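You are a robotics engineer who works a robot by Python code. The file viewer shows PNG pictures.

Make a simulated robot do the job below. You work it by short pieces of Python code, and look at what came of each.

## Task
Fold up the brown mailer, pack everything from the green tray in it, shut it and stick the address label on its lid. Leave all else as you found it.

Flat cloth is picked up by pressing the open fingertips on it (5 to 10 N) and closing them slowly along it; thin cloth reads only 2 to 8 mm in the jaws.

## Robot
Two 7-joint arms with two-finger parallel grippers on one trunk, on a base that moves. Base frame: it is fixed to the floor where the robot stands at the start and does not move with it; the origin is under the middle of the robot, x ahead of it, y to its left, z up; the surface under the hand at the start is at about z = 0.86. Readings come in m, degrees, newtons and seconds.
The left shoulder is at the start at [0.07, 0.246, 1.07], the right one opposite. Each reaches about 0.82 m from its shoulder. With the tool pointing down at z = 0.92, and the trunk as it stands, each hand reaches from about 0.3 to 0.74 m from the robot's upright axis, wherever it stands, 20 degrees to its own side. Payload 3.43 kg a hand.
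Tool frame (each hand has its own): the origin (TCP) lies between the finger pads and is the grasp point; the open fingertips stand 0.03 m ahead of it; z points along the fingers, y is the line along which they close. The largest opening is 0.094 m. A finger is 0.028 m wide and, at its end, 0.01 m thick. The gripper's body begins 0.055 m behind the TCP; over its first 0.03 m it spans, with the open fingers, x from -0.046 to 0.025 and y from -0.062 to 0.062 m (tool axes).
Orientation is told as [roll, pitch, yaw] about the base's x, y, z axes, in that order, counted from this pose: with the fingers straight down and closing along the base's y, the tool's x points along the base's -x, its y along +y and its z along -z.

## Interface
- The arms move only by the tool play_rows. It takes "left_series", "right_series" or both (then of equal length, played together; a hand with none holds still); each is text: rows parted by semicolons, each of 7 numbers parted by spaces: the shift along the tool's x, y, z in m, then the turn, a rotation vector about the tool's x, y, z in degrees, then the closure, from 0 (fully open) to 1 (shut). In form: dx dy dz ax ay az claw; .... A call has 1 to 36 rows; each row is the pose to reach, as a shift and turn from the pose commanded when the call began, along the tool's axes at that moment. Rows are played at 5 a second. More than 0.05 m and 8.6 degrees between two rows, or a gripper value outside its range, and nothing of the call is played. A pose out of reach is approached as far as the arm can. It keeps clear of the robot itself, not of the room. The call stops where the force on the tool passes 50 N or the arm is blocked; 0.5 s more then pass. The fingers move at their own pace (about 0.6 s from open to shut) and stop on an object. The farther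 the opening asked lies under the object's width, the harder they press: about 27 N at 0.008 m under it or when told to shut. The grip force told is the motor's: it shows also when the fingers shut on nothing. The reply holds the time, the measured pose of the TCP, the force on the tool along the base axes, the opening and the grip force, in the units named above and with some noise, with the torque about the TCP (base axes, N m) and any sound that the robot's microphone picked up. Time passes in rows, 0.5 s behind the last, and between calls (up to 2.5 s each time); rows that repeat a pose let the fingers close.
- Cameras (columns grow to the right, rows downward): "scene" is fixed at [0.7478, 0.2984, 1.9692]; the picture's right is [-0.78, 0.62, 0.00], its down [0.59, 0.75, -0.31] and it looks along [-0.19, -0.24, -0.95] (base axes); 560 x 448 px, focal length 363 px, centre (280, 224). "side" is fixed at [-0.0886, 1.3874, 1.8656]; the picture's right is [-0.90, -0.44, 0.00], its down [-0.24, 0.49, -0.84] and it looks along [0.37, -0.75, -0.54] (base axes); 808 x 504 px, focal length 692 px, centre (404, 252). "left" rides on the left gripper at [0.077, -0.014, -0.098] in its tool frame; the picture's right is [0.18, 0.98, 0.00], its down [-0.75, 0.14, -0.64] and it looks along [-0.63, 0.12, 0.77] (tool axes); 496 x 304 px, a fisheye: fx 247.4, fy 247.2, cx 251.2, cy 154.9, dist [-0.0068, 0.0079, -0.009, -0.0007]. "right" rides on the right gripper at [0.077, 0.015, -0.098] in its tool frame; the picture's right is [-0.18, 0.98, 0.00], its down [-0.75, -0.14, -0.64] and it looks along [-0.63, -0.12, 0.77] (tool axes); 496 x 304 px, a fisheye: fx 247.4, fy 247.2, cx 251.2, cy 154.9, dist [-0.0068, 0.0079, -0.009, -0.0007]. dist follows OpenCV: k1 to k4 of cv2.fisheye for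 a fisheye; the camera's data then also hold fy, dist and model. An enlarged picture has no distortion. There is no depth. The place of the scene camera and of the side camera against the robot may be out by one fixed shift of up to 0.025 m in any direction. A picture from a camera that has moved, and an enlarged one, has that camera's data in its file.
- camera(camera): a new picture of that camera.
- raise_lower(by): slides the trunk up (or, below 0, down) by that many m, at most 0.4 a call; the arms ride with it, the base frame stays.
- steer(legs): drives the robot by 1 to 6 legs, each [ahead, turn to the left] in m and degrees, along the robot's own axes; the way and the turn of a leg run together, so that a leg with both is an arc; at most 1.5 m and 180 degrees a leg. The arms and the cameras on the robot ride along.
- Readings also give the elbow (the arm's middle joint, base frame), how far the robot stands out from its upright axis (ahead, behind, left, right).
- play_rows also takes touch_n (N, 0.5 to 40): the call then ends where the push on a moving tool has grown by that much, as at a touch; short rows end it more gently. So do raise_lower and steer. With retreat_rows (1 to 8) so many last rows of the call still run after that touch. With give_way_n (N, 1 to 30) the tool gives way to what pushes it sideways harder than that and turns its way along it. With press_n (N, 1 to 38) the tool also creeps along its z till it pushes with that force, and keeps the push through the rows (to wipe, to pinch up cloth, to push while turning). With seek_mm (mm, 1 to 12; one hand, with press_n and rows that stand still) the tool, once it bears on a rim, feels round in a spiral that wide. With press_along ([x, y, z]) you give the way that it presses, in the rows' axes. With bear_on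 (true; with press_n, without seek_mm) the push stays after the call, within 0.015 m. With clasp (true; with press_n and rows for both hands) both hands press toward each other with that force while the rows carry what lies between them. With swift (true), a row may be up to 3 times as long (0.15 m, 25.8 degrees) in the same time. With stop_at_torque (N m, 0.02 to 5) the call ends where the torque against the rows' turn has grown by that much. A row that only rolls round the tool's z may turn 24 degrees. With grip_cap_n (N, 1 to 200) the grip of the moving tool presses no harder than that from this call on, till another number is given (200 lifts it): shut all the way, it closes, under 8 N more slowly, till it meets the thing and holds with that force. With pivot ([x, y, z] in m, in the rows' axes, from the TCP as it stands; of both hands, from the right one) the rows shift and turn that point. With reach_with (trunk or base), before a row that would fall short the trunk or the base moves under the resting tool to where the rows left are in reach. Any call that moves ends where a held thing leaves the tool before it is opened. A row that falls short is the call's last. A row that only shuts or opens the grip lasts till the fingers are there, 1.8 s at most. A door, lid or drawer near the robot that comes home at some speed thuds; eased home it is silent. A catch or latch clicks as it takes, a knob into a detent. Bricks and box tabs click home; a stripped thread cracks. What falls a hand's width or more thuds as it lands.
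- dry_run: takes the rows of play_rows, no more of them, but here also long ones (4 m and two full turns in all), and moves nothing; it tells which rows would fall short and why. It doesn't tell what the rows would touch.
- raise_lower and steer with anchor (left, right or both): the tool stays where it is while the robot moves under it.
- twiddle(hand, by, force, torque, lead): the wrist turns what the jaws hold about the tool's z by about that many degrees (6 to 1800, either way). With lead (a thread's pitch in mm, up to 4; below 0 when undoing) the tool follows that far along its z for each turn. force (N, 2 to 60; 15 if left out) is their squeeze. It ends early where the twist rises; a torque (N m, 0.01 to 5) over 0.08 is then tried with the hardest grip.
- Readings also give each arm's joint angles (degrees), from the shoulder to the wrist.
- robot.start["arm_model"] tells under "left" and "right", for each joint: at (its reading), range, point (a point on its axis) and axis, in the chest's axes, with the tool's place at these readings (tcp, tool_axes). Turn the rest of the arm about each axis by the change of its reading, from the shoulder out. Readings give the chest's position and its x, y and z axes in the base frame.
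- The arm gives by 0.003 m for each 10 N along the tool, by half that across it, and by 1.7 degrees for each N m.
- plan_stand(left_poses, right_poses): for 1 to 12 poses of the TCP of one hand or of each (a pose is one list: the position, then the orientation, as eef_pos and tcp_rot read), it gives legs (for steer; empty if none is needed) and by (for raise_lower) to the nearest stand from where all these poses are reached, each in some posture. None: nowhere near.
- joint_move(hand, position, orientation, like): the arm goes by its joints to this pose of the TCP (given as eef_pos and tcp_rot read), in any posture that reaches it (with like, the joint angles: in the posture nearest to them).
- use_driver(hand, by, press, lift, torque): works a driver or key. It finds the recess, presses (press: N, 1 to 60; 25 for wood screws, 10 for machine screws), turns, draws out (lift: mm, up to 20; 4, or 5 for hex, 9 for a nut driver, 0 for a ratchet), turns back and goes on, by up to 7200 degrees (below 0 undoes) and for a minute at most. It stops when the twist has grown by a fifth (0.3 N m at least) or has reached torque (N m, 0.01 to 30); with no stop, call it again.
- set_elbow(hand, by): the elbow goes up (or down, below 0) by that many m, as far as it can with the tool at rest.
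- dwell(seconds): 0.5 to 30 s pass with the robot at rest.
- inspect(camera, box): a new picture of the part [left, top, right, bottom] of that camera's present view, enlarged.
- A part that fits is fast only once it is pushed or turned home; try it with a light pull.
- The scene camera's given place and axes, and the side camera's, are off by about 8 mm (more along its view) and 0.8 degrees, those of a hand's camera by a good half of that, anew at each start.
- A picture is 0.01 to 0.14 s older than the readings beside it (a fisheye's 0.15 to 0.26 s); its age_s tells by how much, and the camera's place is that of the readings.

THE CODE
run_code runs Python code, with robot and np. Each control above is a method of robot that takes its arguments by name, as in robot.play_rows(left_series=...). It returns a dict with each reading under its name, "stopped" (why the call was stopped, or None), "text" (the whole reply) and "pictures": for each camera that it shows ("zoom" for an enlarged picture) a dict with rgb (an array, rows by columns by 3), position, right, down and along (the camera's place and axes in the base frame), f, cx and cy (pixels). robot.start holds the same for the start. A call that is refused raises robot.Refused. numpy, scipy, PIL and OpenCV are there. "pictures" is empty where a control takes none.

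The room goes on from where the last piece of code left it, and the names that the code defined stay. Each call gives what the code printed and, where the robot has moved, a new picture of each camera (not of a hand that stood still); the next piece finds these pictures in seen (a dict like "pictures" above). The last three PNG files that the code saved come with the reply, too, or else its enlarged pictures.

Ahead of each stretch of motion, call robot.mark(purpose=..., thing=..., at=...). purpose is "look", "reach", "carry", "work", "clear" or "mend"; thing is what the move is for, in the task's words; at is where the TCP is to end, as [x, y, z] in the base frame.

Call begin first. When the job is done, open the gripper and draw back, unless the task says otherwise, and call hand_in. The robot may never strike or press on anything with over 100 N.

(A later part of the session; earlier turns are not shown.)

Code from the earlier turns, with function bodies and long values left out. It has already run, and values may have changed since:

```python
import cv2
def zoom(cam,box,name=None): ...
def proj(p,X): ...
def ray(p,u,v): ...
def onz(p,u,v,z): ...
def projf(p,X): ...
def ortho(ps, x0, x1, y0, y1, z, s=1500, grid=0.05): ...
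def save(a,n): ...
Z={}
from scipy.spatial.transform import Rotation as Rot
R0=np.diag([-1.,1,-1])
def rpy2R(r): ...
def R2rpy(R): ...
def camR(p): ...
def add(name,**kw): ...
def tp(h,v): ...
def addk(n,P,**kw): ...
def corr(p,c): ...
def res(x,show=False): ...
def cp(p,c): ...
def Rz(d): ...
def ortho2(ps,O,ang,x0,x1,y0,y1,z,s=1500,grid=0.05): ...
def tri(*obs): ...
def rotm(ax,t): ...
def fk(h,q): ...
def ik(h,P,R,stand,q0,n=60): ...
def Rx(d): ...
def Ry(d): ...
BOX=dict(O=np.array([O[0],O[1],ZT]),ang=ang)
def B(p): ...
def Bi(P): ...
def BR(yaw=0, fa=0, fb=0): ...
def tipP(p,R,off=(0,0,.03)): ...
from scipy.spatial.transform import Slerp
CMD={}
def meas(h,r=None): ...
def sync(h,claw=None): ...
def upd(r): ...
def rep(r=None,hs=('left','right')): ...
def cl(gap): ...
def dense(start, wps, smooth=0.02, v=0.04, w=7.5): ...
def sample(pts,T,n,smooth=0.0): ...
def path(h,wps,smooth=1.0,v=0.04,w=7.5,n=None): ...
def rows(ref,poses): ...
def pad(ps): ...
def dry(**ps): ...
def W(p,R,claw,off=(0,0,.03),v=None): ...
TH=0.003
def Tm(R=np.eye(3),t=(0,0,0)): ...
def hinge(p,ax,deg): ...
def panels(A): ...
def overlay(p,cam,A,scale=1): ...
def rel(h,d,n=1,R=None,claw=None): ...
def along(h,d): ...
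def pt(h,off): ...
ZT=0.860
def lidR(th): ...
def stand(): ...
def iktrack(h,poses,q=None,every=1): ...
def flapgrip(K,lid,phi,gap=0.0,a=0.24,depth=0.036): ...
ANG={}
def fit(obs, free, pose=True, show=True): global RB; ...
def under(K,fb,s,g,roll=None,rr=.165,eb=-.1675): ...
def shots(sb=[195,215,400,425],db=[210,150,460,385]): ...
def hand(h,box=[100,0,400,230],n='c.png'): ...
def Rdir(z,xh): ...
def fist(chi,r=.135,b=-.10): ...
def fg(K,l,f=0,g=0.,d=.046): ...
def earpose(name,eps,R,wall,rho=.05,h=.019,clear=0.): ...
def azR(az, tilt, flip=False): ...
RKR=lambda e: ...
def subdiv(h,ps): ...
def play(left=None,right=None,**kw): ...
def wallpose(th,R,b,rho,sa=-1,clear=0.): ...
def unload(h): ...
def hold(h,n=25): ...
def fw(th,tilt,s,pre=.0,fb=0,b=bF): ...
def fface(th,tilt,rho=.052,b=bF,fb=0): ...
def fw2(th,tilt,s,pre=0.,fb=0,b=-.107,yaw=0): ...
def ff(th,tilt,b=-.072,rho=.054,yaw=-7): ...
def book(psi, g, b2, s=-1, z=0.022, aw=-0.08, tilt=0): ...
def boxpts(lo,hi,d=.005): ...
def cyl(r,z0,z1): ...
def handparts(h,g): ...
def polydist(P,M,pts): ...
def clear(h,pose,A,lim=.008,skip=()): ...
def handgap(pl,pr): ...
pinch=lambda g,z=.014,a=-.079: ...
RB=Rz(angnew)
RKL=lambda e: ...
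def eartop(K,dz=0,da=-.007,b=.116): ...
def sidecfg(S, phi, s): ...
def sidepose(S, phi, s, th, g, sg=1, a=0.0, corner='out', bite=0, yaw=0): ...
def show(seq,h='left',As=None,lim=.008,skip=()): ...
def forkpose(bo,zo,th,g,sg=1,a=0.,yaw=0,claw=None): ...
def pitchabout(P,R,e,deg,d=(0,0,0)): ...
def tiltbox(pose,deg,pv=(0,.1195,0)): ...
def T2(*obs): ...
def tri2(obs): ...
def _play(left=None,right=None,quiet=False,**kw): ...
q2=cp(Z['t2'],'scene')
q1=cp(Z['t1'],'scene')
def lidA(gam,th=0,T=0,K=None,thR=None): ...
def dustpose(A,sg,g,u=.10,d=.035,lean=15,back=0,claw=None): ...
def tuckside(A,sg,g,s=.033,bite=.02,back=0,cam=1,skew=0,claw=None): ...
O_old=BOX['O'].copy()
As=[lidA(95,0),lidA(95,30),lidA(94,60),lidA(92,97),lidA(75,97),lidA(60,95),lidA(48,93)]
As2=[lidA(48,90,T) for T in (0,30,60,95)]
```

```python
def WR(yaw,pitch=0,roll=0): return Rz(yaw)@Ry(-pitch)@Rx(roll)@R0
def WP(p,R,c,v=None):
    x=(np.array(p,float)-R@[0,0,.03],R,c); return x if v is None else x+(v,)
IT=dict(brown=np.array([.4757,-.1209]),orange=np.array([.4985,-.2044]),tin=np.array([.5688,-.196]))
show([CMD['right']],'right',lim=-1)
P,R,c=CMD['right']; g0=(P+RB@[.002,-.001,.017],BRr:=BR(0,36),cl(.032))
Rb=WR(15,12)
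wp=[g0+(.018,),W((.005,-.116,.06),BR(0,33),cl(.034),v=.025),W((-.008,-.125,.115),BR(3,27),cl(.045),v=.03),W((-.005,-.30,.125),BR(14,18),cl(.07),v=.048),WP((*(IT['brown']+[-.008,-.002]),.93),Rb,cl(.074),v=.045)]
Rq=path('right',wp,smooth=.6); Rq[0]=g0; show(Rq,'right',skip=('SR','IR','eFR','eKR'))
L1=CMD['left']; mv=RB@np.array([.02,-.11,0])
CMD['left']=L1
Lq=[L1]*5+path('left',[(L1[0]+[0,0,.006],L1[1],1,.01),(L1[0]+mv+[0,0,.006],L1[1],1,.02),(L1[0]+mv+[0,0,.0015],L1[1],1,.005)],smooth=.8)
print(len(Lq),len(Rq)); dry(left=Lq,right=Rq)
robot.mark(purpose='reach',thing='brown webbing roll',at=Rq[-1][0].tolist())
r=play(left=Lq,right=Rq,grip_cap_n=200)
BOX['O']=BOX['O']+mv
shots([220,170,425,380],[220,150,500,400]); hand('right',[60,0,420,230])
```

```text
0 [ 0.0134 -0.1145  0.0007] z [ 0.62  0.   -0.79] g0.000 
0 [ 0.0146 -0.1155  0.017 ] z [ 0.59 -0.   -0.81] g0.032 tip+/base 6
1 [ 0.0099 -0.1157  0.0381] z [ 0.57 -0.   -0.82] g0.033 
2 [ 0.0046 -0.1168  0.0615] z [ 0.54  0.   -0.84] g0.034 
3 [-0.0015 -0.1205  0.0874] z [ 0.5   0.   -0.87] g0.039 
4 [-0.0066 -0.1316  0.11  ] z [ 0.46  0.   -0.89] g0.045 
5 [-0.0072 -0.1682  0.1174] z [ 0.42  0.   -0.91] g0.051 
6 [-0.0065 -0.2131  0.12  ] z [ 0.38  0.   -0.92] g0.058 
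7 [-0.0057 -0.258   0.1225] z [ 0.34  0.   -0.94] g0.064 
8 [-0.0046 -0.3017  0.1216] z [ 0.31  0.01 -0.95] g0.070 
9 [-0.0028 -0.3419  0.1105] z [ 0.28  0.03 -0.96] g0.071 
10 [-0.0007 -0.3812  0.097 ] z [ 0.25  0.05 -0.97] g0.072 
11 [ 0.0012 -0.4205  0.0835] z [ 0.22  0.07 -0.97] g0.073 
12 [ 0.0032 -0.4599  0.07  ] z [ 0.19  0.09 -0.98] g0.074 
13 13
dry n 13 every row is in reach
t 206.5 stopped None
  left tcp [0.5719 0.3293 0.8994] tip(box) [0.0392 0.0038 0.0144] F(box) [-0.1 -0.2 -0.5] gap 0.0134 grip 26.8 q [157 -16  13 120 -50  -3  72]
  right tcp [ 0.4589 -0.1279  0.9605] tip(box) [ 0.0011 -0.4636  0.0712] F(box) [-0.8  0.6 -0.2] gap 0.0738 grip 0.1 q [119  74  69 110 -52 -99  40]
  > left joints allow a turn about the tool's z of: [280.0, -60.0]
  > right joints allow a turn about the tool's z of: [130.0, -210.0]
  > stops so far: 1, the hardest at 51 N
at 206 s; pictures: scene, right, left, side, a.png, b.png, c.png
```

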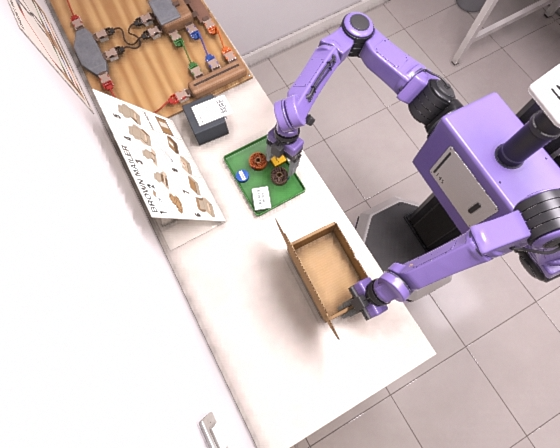

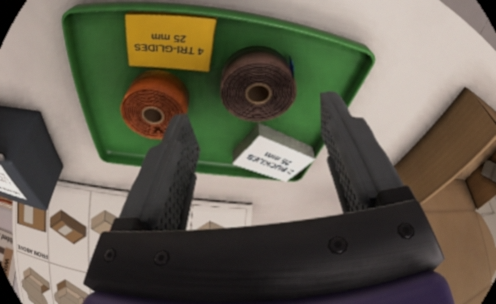

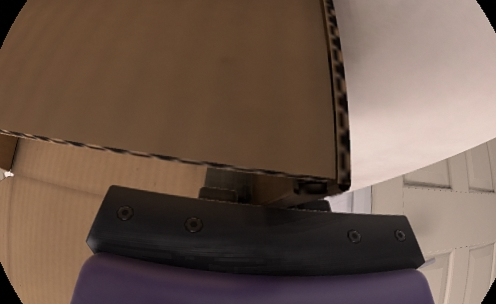

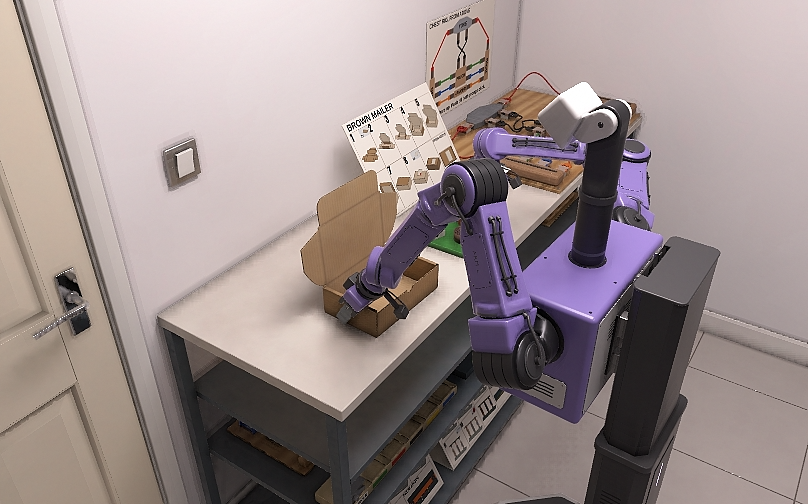

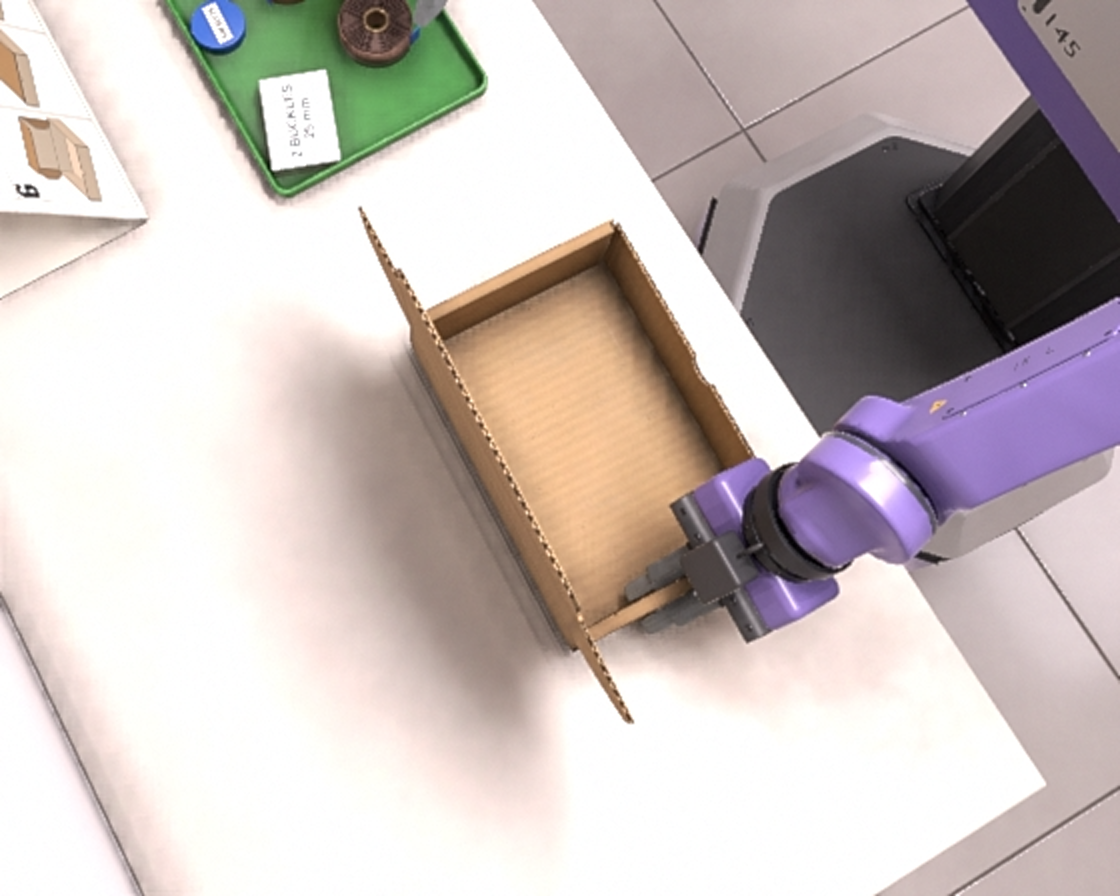

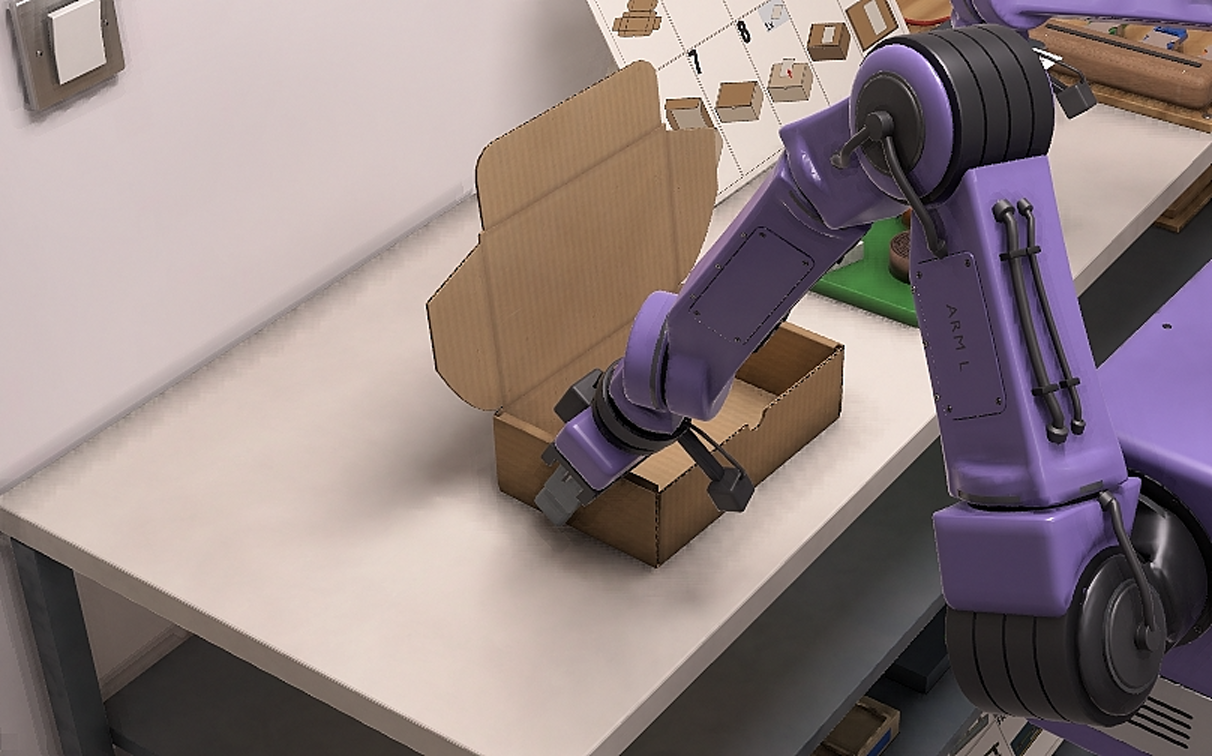

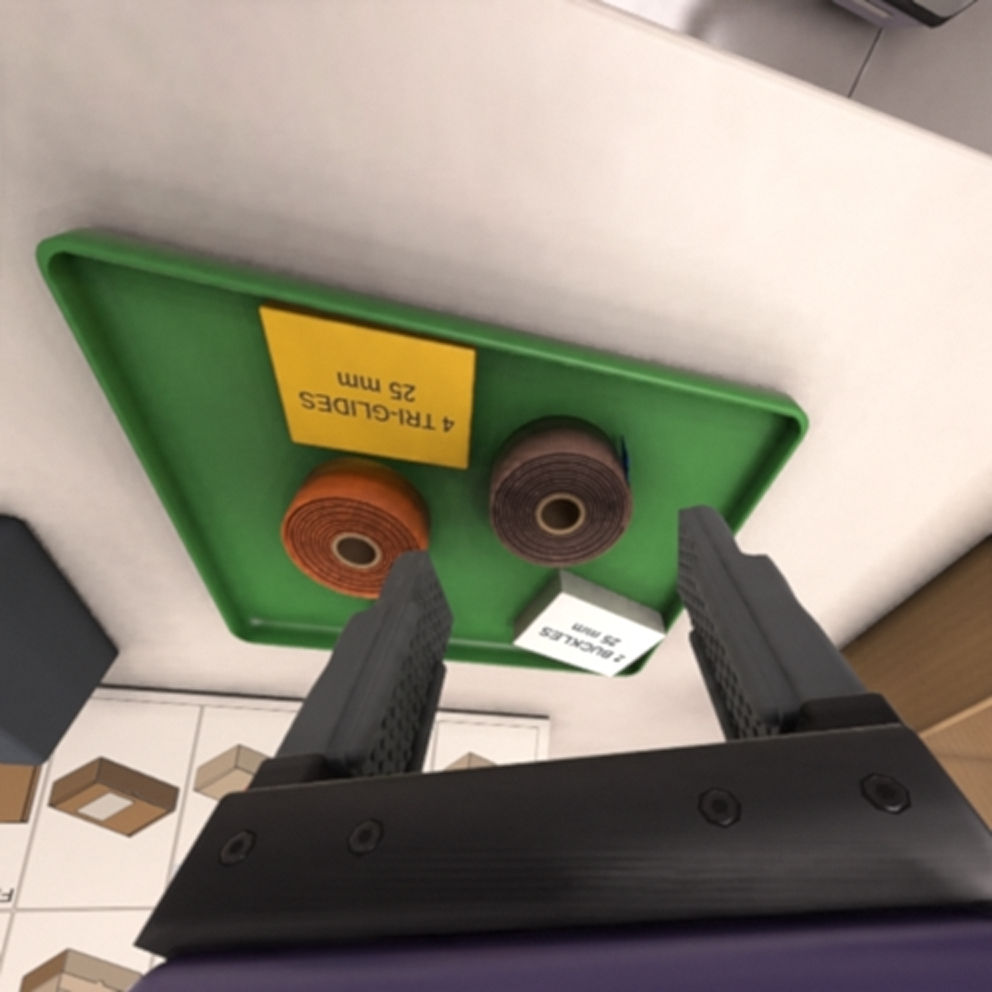

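```python
sync('left'); sync('right')
qr=cp(Z['r'],'right')
for n,a,b in [('brown',(697,443),(561,513)),('orange',(494,305),(356,549)),('y1',(674,169),(260,306)),('y2',(763,308),(476,350)),('y3',(659,364),(467,467)),('y4',(570,224),(293,441)),('w1',(584,557),(561,592)),('w2',(617,759),(665,634)),('w3',(467,780),(611,676)),('w4',(437,580),(514,642))]:
    X,e=tri2([(q1,a[0]/2,a[1]/2),(qr,b[0]/2,b[1]/2)]); print(n,X.round(4),e)
fit([(Z['a'],'scene',2,[('dL',.269,.168,630,721),('dR',.269,-.168,361,209),('F',-.146,-.116,617,226),('base',.077,.118,574,650)]),
 (Z['b'],'side',1.5,[('SL',-.078,.118,657,566),('SL',.078,.118,499,490),('dL',.269,.168,427,305),('dR',.269,-.168,716,128),('F',-.146,-.116,843,346),('F',-.146,.116,659,490),('F',-.077,-.116,840,418),('K',.146,.115,497,410)])],['K','lid','F'])
rep()
```

```text
brown [ 0.4753 -0.1202  0.8874] [np.float64(0.8), np.float64(0.8)]
orange [ 0.4982 -0.2044  0.8859] [np.float64(0.6), np.float64(0.6)]
y1 [ 0.4151 -0.2129  0.8755] [np.float64(0.5), np.float64(0.5)]
y2 [ 0.4233 -0.1516  0.875 ] [np.float64(0.6), np.float64(0.6)]
y3 [ 0.4644 -0.1568  0.8751] [np.float64(0.5), np.float64(0.5)]
y4 [ 0.4565 -0.218   0.8758] [np.float64(0.5), np.float64(0.5)]
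w1 [ 0.5285 -0.1138  0.8799] [np.float64(0.3), np.float64(0.3)]
w2 [ 0.5629 -0.0502  0.8789] [np.float64(0.3), np.float64(0.3)]
w3 [ 0.6061 -0.0738  0.8801] [np.float64(0.7), np.float64(0.7)]
w4 [ 0.572  -0.1369  0.8793] [np.float64(1.0), np.float64(1.0)]
O [0.5485 0.2177 0.86  ] ang -11.40 {'K': np.float64(87.0), 'lid': np.float64(-1.0), 'dR': np.float64(0.6), 'dL': np.float64(1.7), 'eKL': 90, 'eKR': 90, 'T': 0, 'F': np.float64(89.0), 'eFR': 90, 'eFL': 90, 'SL': 90, 'PL': 90, 'IL': 90, 'SR': 90, 'PR': 90, 'IR': 90}
res mm [2.2 3.5 2.8 3.2 1.2 2.8 0.7 1.8 1.3 2.  1.4 3.1]
t 206.5 stopped None
  left tcp [0.5719 0.3293 0.8994] tip(box) [0.0175 0.1143 0.0144] F(box) [-0.1 -0.2 -0.5] gap 0.0134 grip 26.8 q [157 -16  13 120 -50  -3  72]
  right tcp [ 0.4589 -0.1279  0.9605] tip(box) [-0.014  -0.3536  0.0712] F(box) [-0.8  0.5 -0.2] gap 0.0738 grip 0.1 q [119  74  69 110 -52 -99  40]
  > left joints allow a turn about the tool's z of: [280.0, -60.0]
  > right joints allow a turn about the tool's z of: [130.0, -210.0]
  > stops so far: 1, the hardest at 51 N
at 206 s; pictures: none, as the robot has not moved
```

```python
ANG['K']=88; ANG['lid']=-2
A0=lidA(180-ANG['K']-ANG['lid'],1)
P,R,c=CMD['left']; t=Bi(P+R@[0,0,.03])
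CMDl=CMD['left']; CMD['left']=(P,R,cl(.032))
hov=dustpose(A0,1,.035,back=.05)
Lq=[CMD['left']]*2+path('left',[W((t[0]-.01,t[1],.06),BR(0,31),cl(.034),v=.025),W((-.008,t[1]+.004,.115),BR(-8,24),cl(.035),v=.03),W((.01,.155,.20),BR(-45,10,-8),cl(.035),v=.03),W((.055,.16,.236),BR(-78,0,-14),cl(.035)),hov+(.02,)],smooth=.6)
CMD['left']=CMDl
show(Lq,'left',skip=('SL','IL','eFL','eKL'))
def grasp(xy,R,g,z=.869,zmid=.877):
    zz=R[:,2]; p=np.r_[xy,zmid]+zz*(zmid-z)/-zz[2]; return WP(p,R,cl(g))
IT['brown']=np.array([.4753,-.1205]); IT['orange']=np.array([.4983,-.2045])
gp=grasp(IT['brown'],Rb,.072)
Rq=path('right',[(gp[0]-Rb[:,2]*.025,Rb,gp[2],.02),gp+(.013,)],smooth=.4)+[(gp[0],Rb,cl(.04))]*5
Rq+=[(gp[0]+[0,0,dz],Rb,cl(.04)) for dz in (.008,.025,.05)]
print(len(Lq),len(Rq)); dry(left=Lq,right=Rq)
robot.mark(purpose='reach',thing='brown webbing roll',at=gp[0].tolist())
r=play(left=Lq,right=Rq,grip_cap_n=16)
shots([220,170,425,380],[220,150,500,400]); hand('left',[60,0,420,230])
```

```text
0 [0.0175 0.1143 0.0144] z [ 0.55  0.01 -0.83] g0.032 tip+/table 7, tip-/table 7, tip-/base 4
1 [0.0175 0.1143 0.0144] z [ 0.55  0.01 -0.83] g0.032 tip+/table 7, tip-/table 7, tip-/base 4
2 [0.0124 0.1143 0.0378] z [ 0.53  0.   -0.85] g0.033 
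3 [0.0067 0.1147 0.062 ] z [ 0.51 -0.   -0.86] g0.034 
4 [-0.0006  0.1164  0.0888] z [ 0.46 -0.   -0.89] g0.035 
5 [-0.006   0.1193  0.1139] z [ 0.41 -0.01 -0.91] g0.035 
6 [-0.0042  0.1251  0.1314] z [ 0.37 -0.04 -0.93] g0.035 
7 [-0.0008  0.1317  0.147 ] z [ 0.33 -0.07 -0.94] g0.035 
8 [0.0025 0.1384 0.1627] z [ 0.29 -0.1  -0.95] g0.035 
9 [0.0057 0.1453 0.1784] z [ 0.24 -0.12 -0.96] g0.035 
10 [0.0092 0.1521 0.1938] z [ 0.19 -0.14 -0.97] g0.035 
11 [0.0163 0.1555 0.205 ] z [ 0.15 -0.16 -0.98] g0.035 
12 [0.0263 0.1565 0.2128] z [ 0.12 -0.19 -0.98] g0.035 
13 [0.0362 0.1575 0.2207] z [ 0.08 -0.21 -0.97] g0.035 
14 [0.046  0.1587 0.2286] z [ 0.04 -0.23 -0.97] g0.035 
15 [0.0572 0.1593 0.233 ] z [-0.   -0.24 -0.97] g0.035 
16 [0.0726 0.1579 0.2269] z [-0.03 -0.25 -0.97] g0.035 
17 [0.0889 0.1559 0.2185] z [-0.06 -0.26 -0.96] g0.035 
18 12
dry n 18 every row is in reach
t 210.6 stopped None
  left tcp [0.671  0.3612 1.1065] tip(box) [0.0897 0.1572 0.2176] F(box) [ 0.  -0.7  0.2] gap 0.0354 grip 0.1 q [ 125   19   54   46    5 -120  -28]
  right tcp [ 0.4721 -0.1199  0.9466] tip(box) [-0.0026 -0.3432  0.0572] F(box) [ 0.4  0.3 -0.3] gap 0.0555 grip 15.4 q [115  72  70 108 -54 -96  39]
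  > left joints allow a turn about the tool's z of: [180.0, -220.0]
  > right joints allow a turn about the tool's z of: [220.0, -210.0]
  > stops so far: 1, the hardest at 51 N
at 211 s; pictures: scene, right, left, side, a.png, b.png, c.png
```

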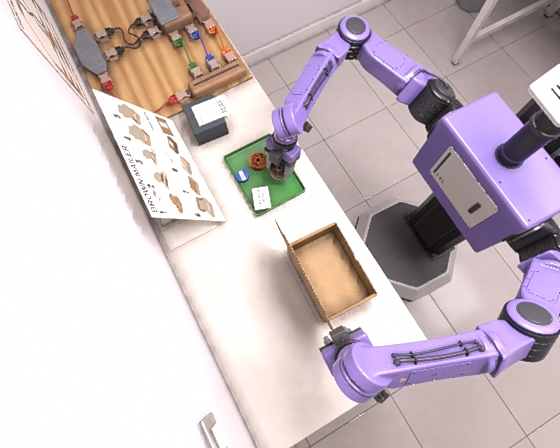

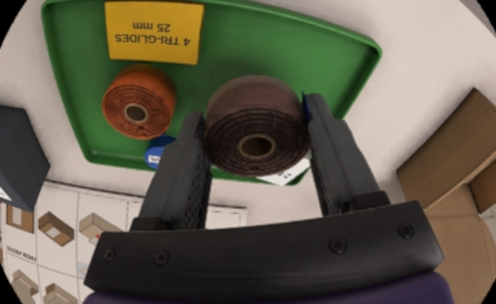

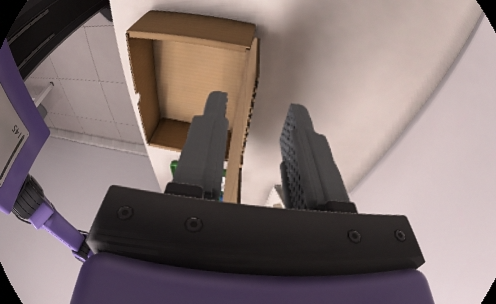

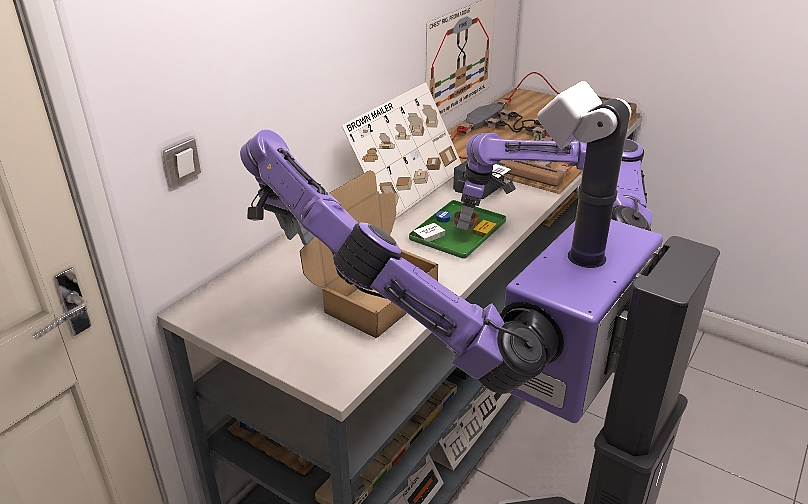

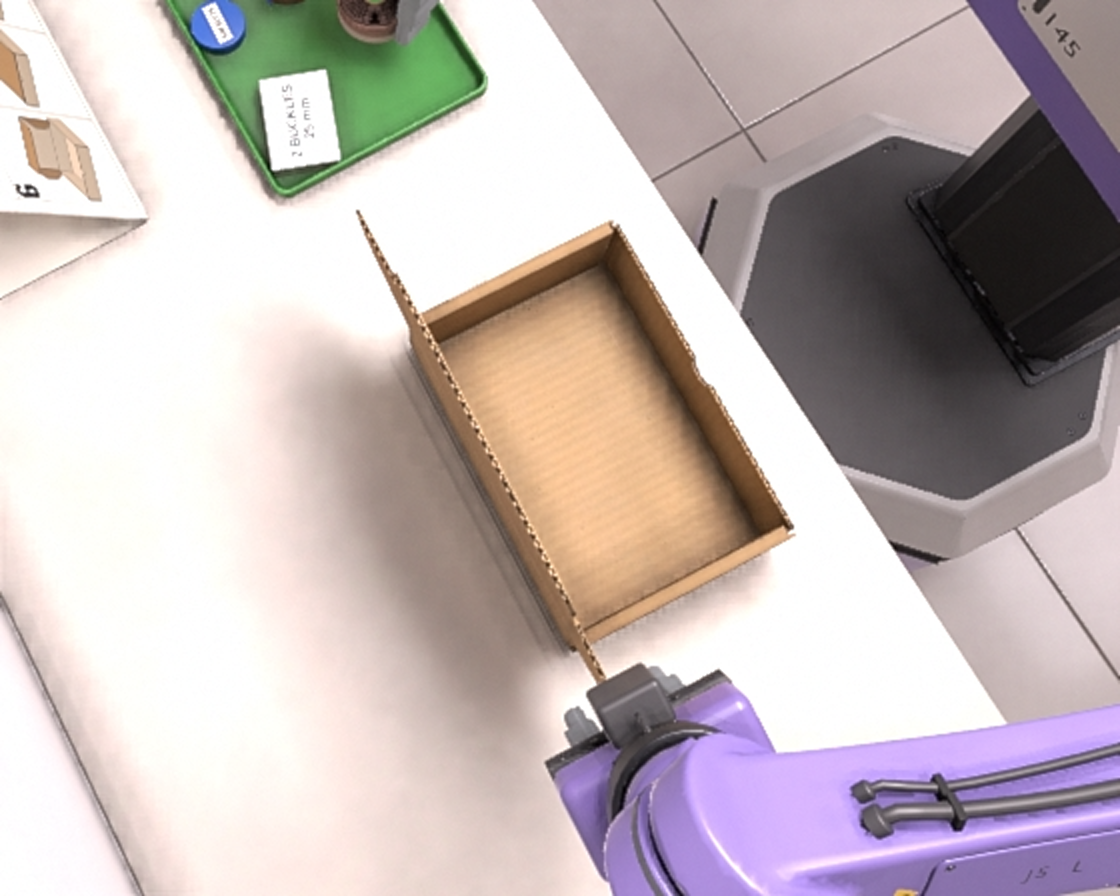

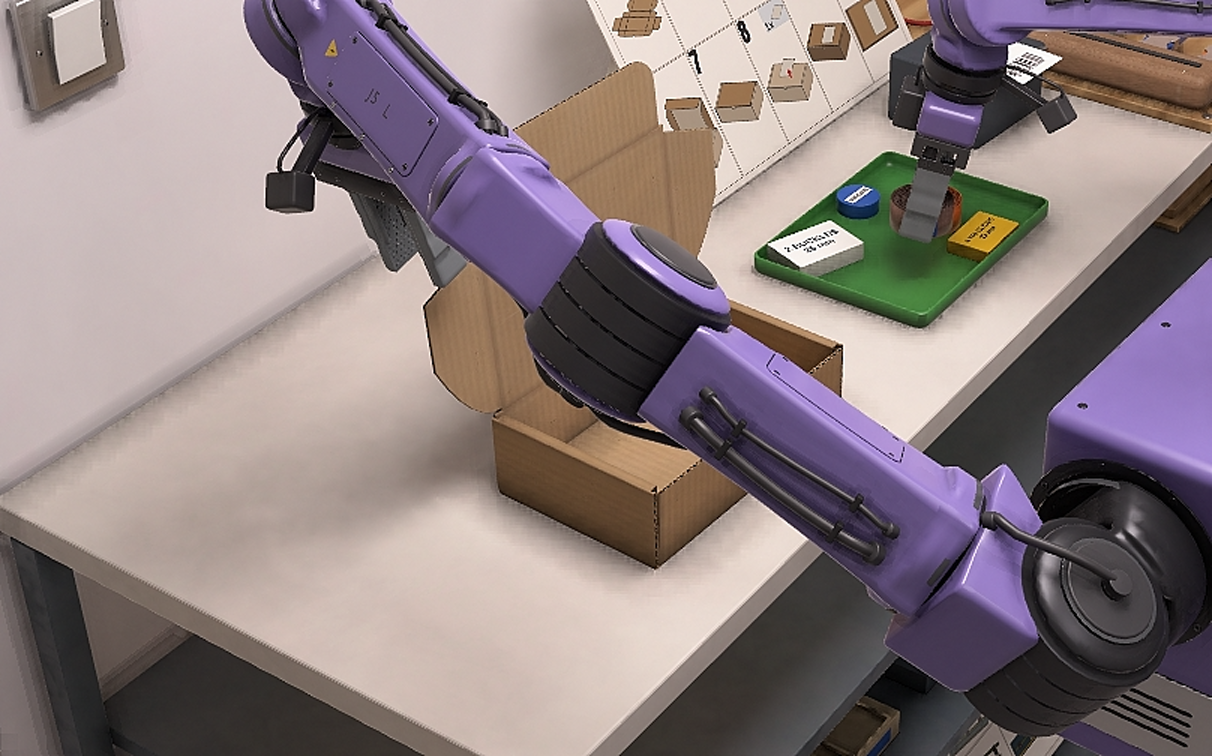

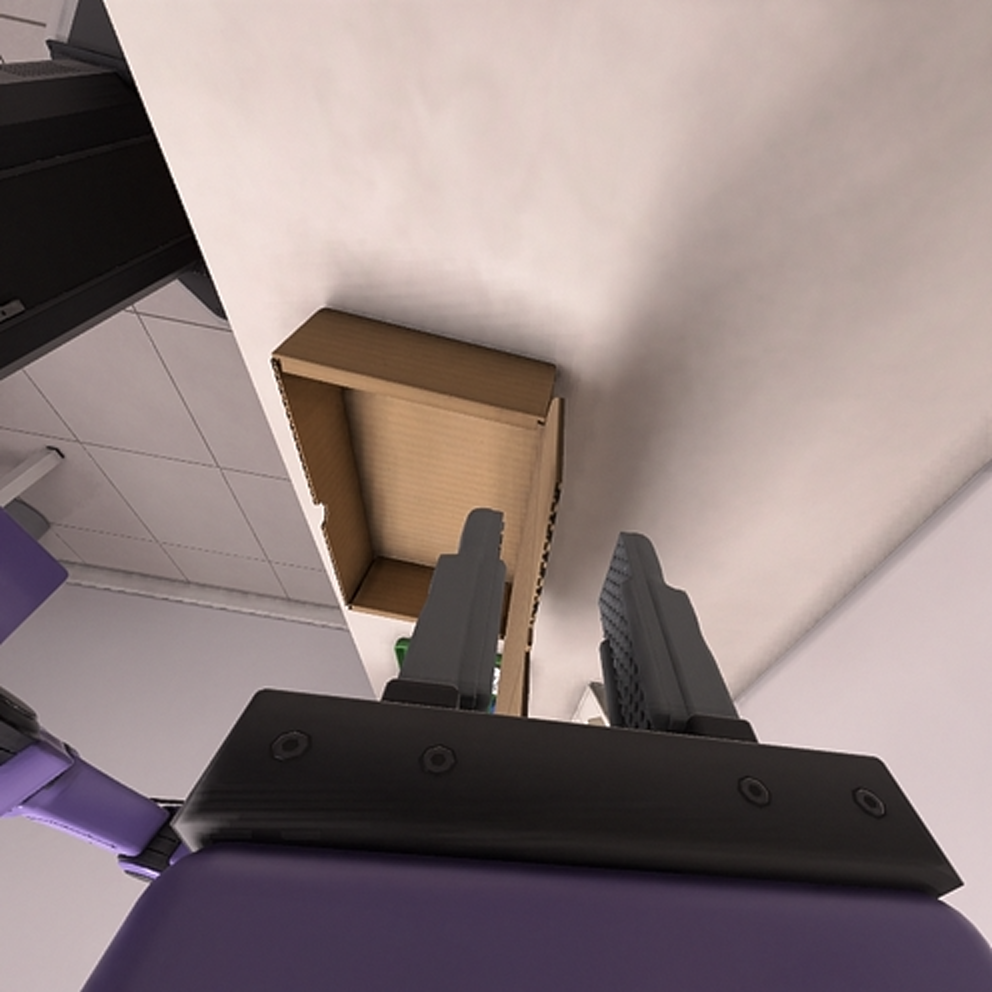

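```python
fit([(Z['a'],'scene',2,[('dR',.269,-.168,358,211),('F',-.146,-.116,616,226),('F',-.146,.116,790,526),('SL',-.078,.189,793,535)]),
 (Z['b'],'side',1.5,[('SL',-.078,.118,657,566),('SL',.078,.118,499,490),('dL',.269,.168,425,306),('dR',.269,-.168,715,129),('F',-.146,-.116,843,346),('F',-.146,.116,659,490),('K',.146,.115,495,410)]),
 (Z['l'],'left',2,[('SL',-.078,.118,325,309),('SL',.078,.118,554,366),('SL',-.078,.189,274,353),('F',-.146,-.116,350,604),('dL',.269,.168,556,486)])],['K','lid','F','dL'])
def place(a,b,yaw,pitch,z=.0098,zmid=.018,c=0):
    R=RB@Rz(yaw)@Ry(-pitch)@R0; zz=R[:,2]; p=B((a,b,zmid))+zz*(zmid-z)/-zz[2]; return WP(p,R,c)
def carry(pl,c,hi=.105,bmid=-.17):
    P0,R0_,_=CMD['right']; t0=Bi(P0+R0_@[0,0,.03]); P1,R1,_=pl; t1=Bi(P1+R1@[0,0,.03])
    sl=Slerp([0,1],Rot.from_matrix(np.array([R0_,R1]))); Rm=lambda f:sl([f]).as_matrix()[0]
    return [W((t0[0]*.7,t0[1]+.05,hi-.005),Rm(.25),c,v=.04),W((min(t1[0],.0)-.005,bmid,hi+.005),Rm(.65),c,v=.045),W((min(t1[0],.02)-.005,max(t1[1]-.02,-.075),hi),Rm(1),c,v=.045),W((t1[0]-.008,t1[1],.06),R1,c,v=.03),W((t1[0]-.002,t1[1],.025),R1,c,v=.022),(P1,R1,c,.01)]
cg=CMD['right'][2]
pl=place(.042,.04,0,12,c=cg)
Rq=path('right',carry(pl,cg),smooth=.6); show([(p[0],p[1],cl(.056)) for p in Rq],'right',lim=.009,skip=('base',)); print(min(handgap(CMD['left'],p) for p in Rq)); dry(right=Rq)
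```

```text
O [0.5487 0.2187 0.86  ] ang -11.12 {'K': np.float64(86.0), 'lid': np.float64(-0.2), 'dR': np.float64(0.6), 'dL': np.float64(4.4), 'eKL': 90, 'eKR': 90, 'T': 0, 'F': np.float64(89.6), 'eFR': 90, 'eFL': 90, 'SL': 90, 'PL': 90, 'IL': 90, 'SR': 90, 'PR': 90, 'IR': 90}
res mm [2.6 1.7 3.3 3.3 1.6 1.9 1.7 3.6 2.6 2.7 3.6 0.7 4.6 3.4 3.3 2.4]
0 [-0.0042 -0.3163  0.0836] z [ 0.19  0.08 -0.98] g0.056 
1 [-0.0038 -0.2812  0.1   ] z [ 0.2   0.07 -0.98] g0.056 
2 [-0.0042 -0.2385  0.1046] z [ 0.2   0.05 -0.98] g0.056 
3 [-0.0047 -0.1951  0.108 ] z [ 0.2   0.04 -0.98] g0.056 
4 [-0.0029 -0.1517  0.1094] z [ 0.21  0.03 -0.98] g0.056 
5 [ 0.0015 -0.1082  0.1084] z [ 0.21  0.02 -0.98] g0.056 
6 [ 0.0061 -0.0648  0.1072] z [ 0.21  0.01 -0.98] g0.056 
7 [ 0.0107 -0.0213  0.1061] z [ 0.21  0.01 -0.98] g0.056 
8 [0.0166 0.0155 0.1002] z [ 0.21  0.   -0.98] g0.056 
9 [0.0269 0.0315 0.0791] z [ 0.21  0.   -0.98] g0.056 
10 [0.0359 0.0391 0.0555] z [ 0.21  0.   -0.98] g0.056 
11 [0.0401 0.04   0.0344] z [ 0.21  0.   -0.98] g0.056 
12 [0.0425 0.04   0.0196] z [ 0.21  0.   -0.98] g0.056 
13 [0.0437 0.04   0.0098] z [ 0.21  0.   -0.98] g0.056 tip+/table 7, tip-/table 7
0.06019094778662173
dry n 14 every row is in reach
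at 211 s; pictures: scene, side
```

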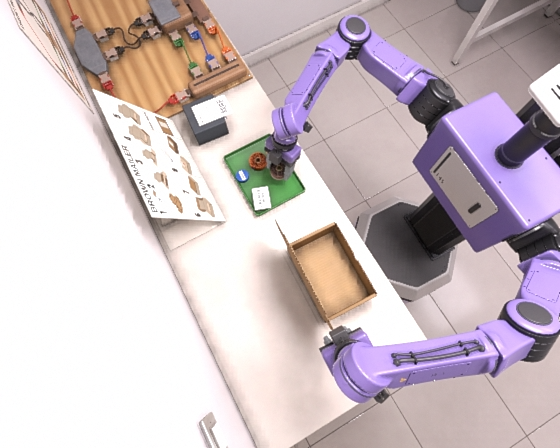

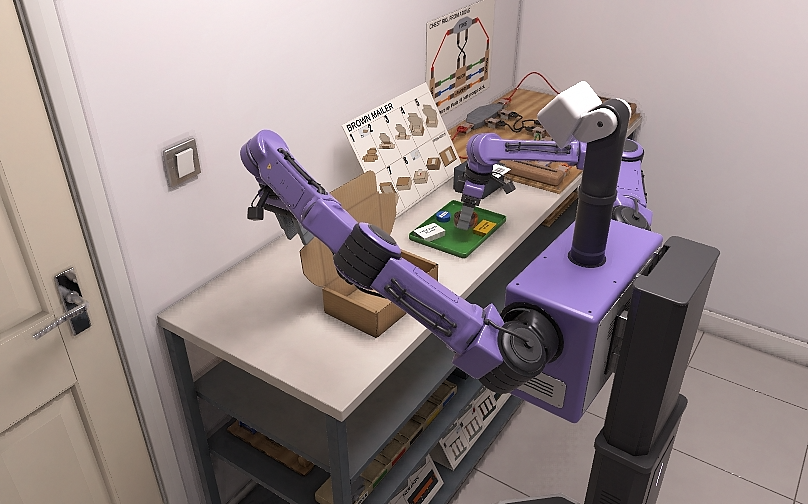

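```python
robot.mark(purpose='carry',thing='brown webbing roll',at=pl[0].tolist())
r=play(right=Rq)
def leave(gopen,hover,gp,g2):
    P,R,_=CMD['right']; t=Bi(P+R@[0,0,.03]); CM=CMD['right']; CMD['right']=(P,R,cl(gopen))
    P1,R1,_=gp; t1=Bi(P1+R1@[0,0,.03]); sl=Slerp([0,1],Rot.from_matrix(np.array([R,R1]))); Rm=lambda f:sl([f]).as_matrix()[0]
    wp=[W((t[0]-.18*.04*(t[0]>0),t[1],.05),R,cl(gopen),v=.025),W((min(t[0],.02)-.008,max(t[1]-.02,-.07),.10),R,cl(gopen),v=.035),W((min(t[0],0)-.005,-.17,.105),Rm(.35),cl((gopen+g2)/2),v=.048),(P1-R1[:,2]*.07+RB@[0,.02,0],Rm(.95),cl(g2),.048),(P1-R1[:,2]*hover,R1,cl(g2),.03)]
    out=[CMD['right']]*2+path('right',wp,smooth=.6); CMD['right']=CM; return out
def grip(gp,w):
    P,R,c=gp; CM=CMD['right']
    return path('right',[gp+(.014,)],smooth=0)+[(P,R,cl(w-.015))]*5+[(P+[0,0,dz],R,cl(w-.015)) for dz in (.008,.025,.05)]
if not r['stopped'] and abs(r['right_ft_force'][2])<12:
    Ro=WR(0,12); gp=grasp(IT['orange'],Ro,.072)
    Rq=leave(.066,.028,gp,.072); show(Rq,'right',lim=.008,skip=('base',))
    robot.mark(purpose='reach',thing='orange webbing roll',at=gp[0].tolist())
    CM=CMD['right']; CMD['right']=Rq[-1]; G=grip(gp,.055); CMD['right']=CM
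    r=play(right=Rq+G)
shots([220,130,425,380],[220,150,500,400])
```

```text
t 213.7 stopped None
  right tcp [0.5929 0.2543 0.8971] tip(box) [0.0428 0.0434 0.0078] F(box) [-0.1  0.2  0.6] gap 0.0555 grip 15.4 q [108   0  67  71 -52 -84  92]
  > right joints allow a turn about the tool's z of: [100.0, -270.0]
  > stops so far: 1, the hardest at 51 N
0 [0.0437 0.04   0.0098] z [ 0.21  0.   -0.98] g0.066 tip+/table 7, tip-/table 7
1 [0.0437 0.04   0.0098] z [ 0.21  0.   -0.98] g0.066 tip+/table 7, tip-/table 7
2 [0.0394 0.04   0.0342] z [ 0.21  0.   -0.98] g0.066 
3 [0.0311 0.0354 0.0605] z [ 0.21  0.   -0.98] g0.066 
4 [0.0176 0.0227 0.0883] z [ 0.21  0.   -0.98] g0.066 
5 [ 0.0093 -0.0103  0.1008] z [ 0.21  0.   -0.98] g0.066 
6 [ 0.0051 -0.0575  0.102 ] z [ 0.21  0.01 -0.98] g0.067 
7 [ 0.0008 -0.1047  0.1033] z [ 0.21  0.01 -0.98] g0.068 
8 [-0.0031 -0.1519  0.1043] z [ 0.21  0.01 -0.98] g0.069 
9 [-0.002  -0.1989  0.1017] z [ 0.21  0.02 -0.98] g0.069 
10 [ 0.0028 -0.2457  0.0962] z [ 0.21  0.02 -0.98] g0.070 
11 [ 0.0077 -0.2925  0.0908] z [ 0.21  0.03 -0.98] g0.071 
12 [ 0.0125 -0.3393  0.0854] z [ 0.21  0.03 -0.98] g0.071 
13 [ 0.0174 -0.3854  0.0795] z [ 0.2   0.04 -0.98] g0.072 
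14 [ 0.0226 -0.4136  0.0628] z [ 0.2   0.04 -0.98] g0.072 
15 [ 0.0281 -0.4258  0.0364] z [ 0.2   0.04 -0.98] g0.072 
t 220.7 stopped None
  right tcp [ 0.4954 -0.2018  0.9477] tip(box) [ 0.0348 -0.4218  0.0583] F(box) [ 0.   0.9 -0.1] gap 0.0548 grip 14.8 q [119  70  65  95 -54 -96  41]
  > right joints allow a turn about the tool's z of: [130.0, -210.0]
  > stops so far: 1, the hardest at 51 N
at 221 s; pictures: scene, right, side, a.png, b.png
```

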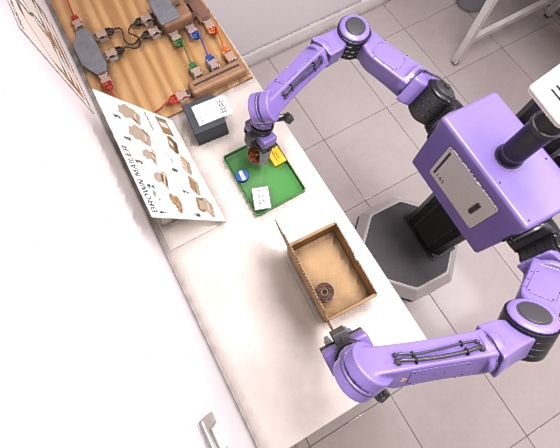

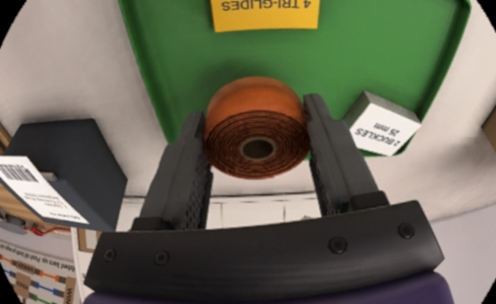

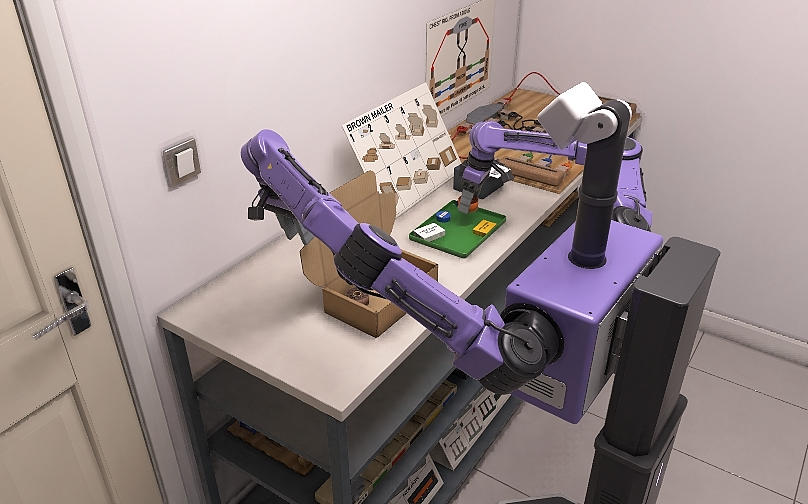

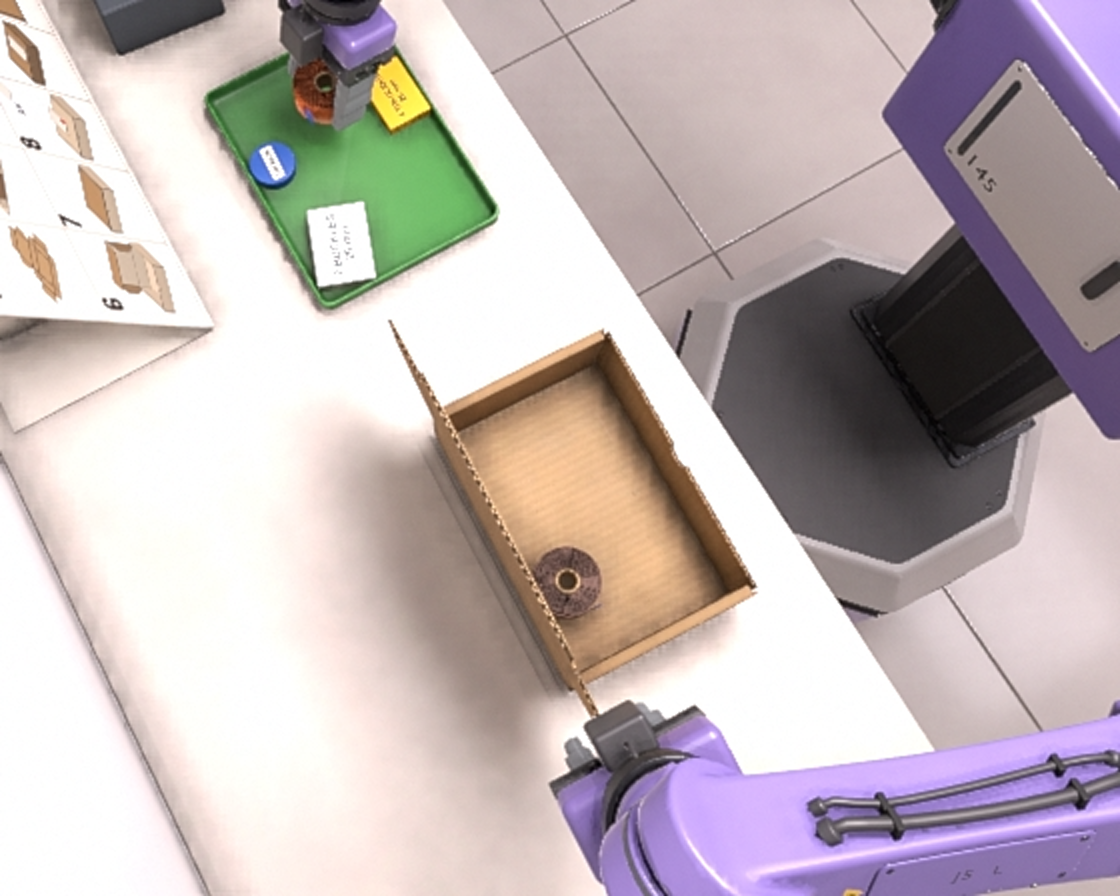

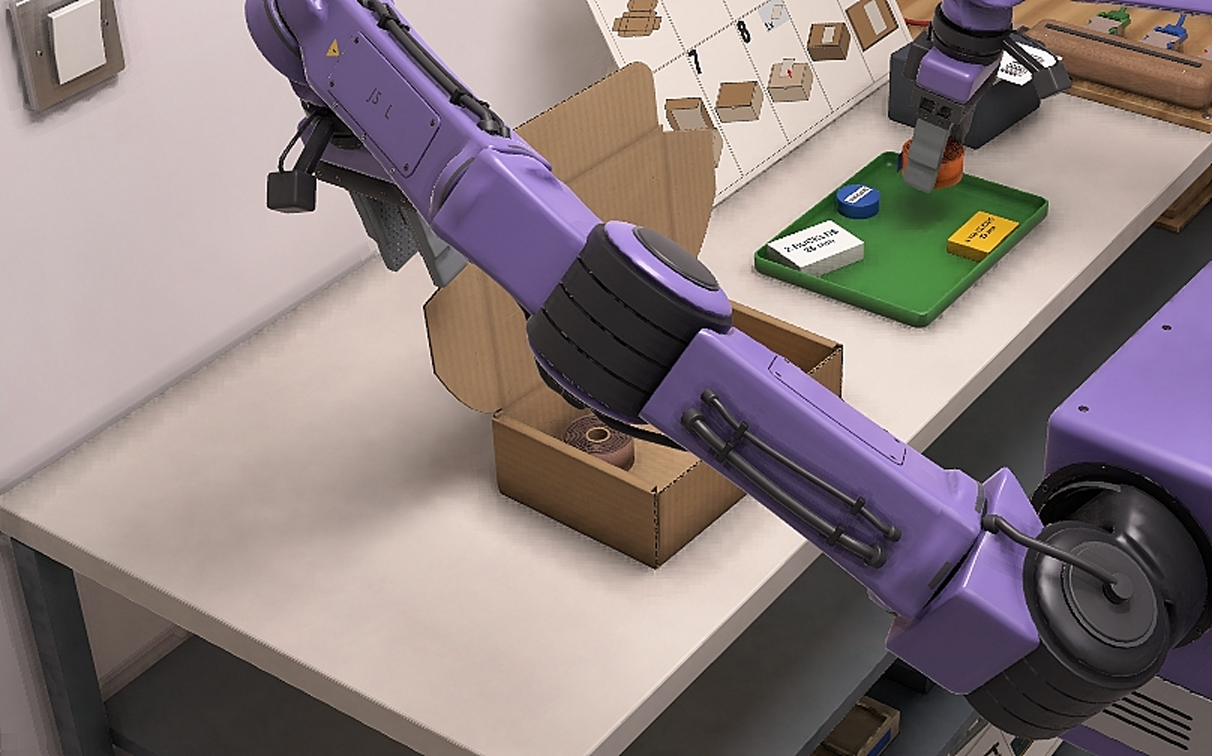

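```python
Z['lab']=zoom('right',[0,100,140,240]); save(cv2.resize(Z['lab']['rgb'],None,fx=2,fy=2,interpolation=cv2.INTER_CUBIC),'c.png')
sync('right'); cg=CMD['right'][2]
pl=place(.042,-.04,0,12,z=.009,c=cg)
Rq=path('right',carry(pl,cg),smooth=.6); print([x for x in (clear('right',(p[0],p[1],cl(.056)),ANG,.007,('base',)) for p in Rq) if x])
robot.mark(purpose='carry',thing='orange webbing roll',at=pl[0].tolist())
r=play(right=Rq)
if not r['stopped'] and abs(r['right_ft_force'][2])<12:
    Ry_=WR(-7.6,0); gp=grasp([.4402,-.1849],Ry_,.078,z=.8665,zmid=.869)
    Rq=leave(.066,.022,gp,.078); print([x for x in (clear('right',p,ANG,.006,('base',)) for p in Rq) if x])
    robot.mark(purpose='reach',thing='yellow box of tri-glides',at=gp[0].tolist())
    CM=CMD['right']; CMD['right']=Rq[-1]; G=grip(gp,.062); CMD['right']=CM
    r=play(right=Rq+G)
shots([220,130,425,380],[220,150,500,400])
```

```text
['tip+/table 6, tip-/table 6']
t 224.1 stopped None
  right tcp [0.5778 0.1713 0.8997] tip(box) [ 0.0441 -0.0409  0.0104] F(box) [-0.1 -0.3 -1.3] gap 0.0548 grip 15.2 q [111  15  66  85 -56 -82  91]
  > right joints allow a turn about the tool's z of: [120.0, -280.0]
  > stops so far: 1, the hardest at 51 N
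[]
t 230.9 stopped None
  right tcp [ 0.4389 -0.188   0.9447] tip(box) [-0.0292 -0.4203  0.0547] F(box) [ 0.4 -0.5 -0.3] gap 0.0607 grip 14.1 q [ 126   72   58  101  -44 -111   58]
  > right joints allow a turn about the tool's z of: [200.0, -240.0]
  > stops so far: 1, the hardest at 51 N
at 231 s; pictures: scene, right, side, c.png, a.png, b.png
```

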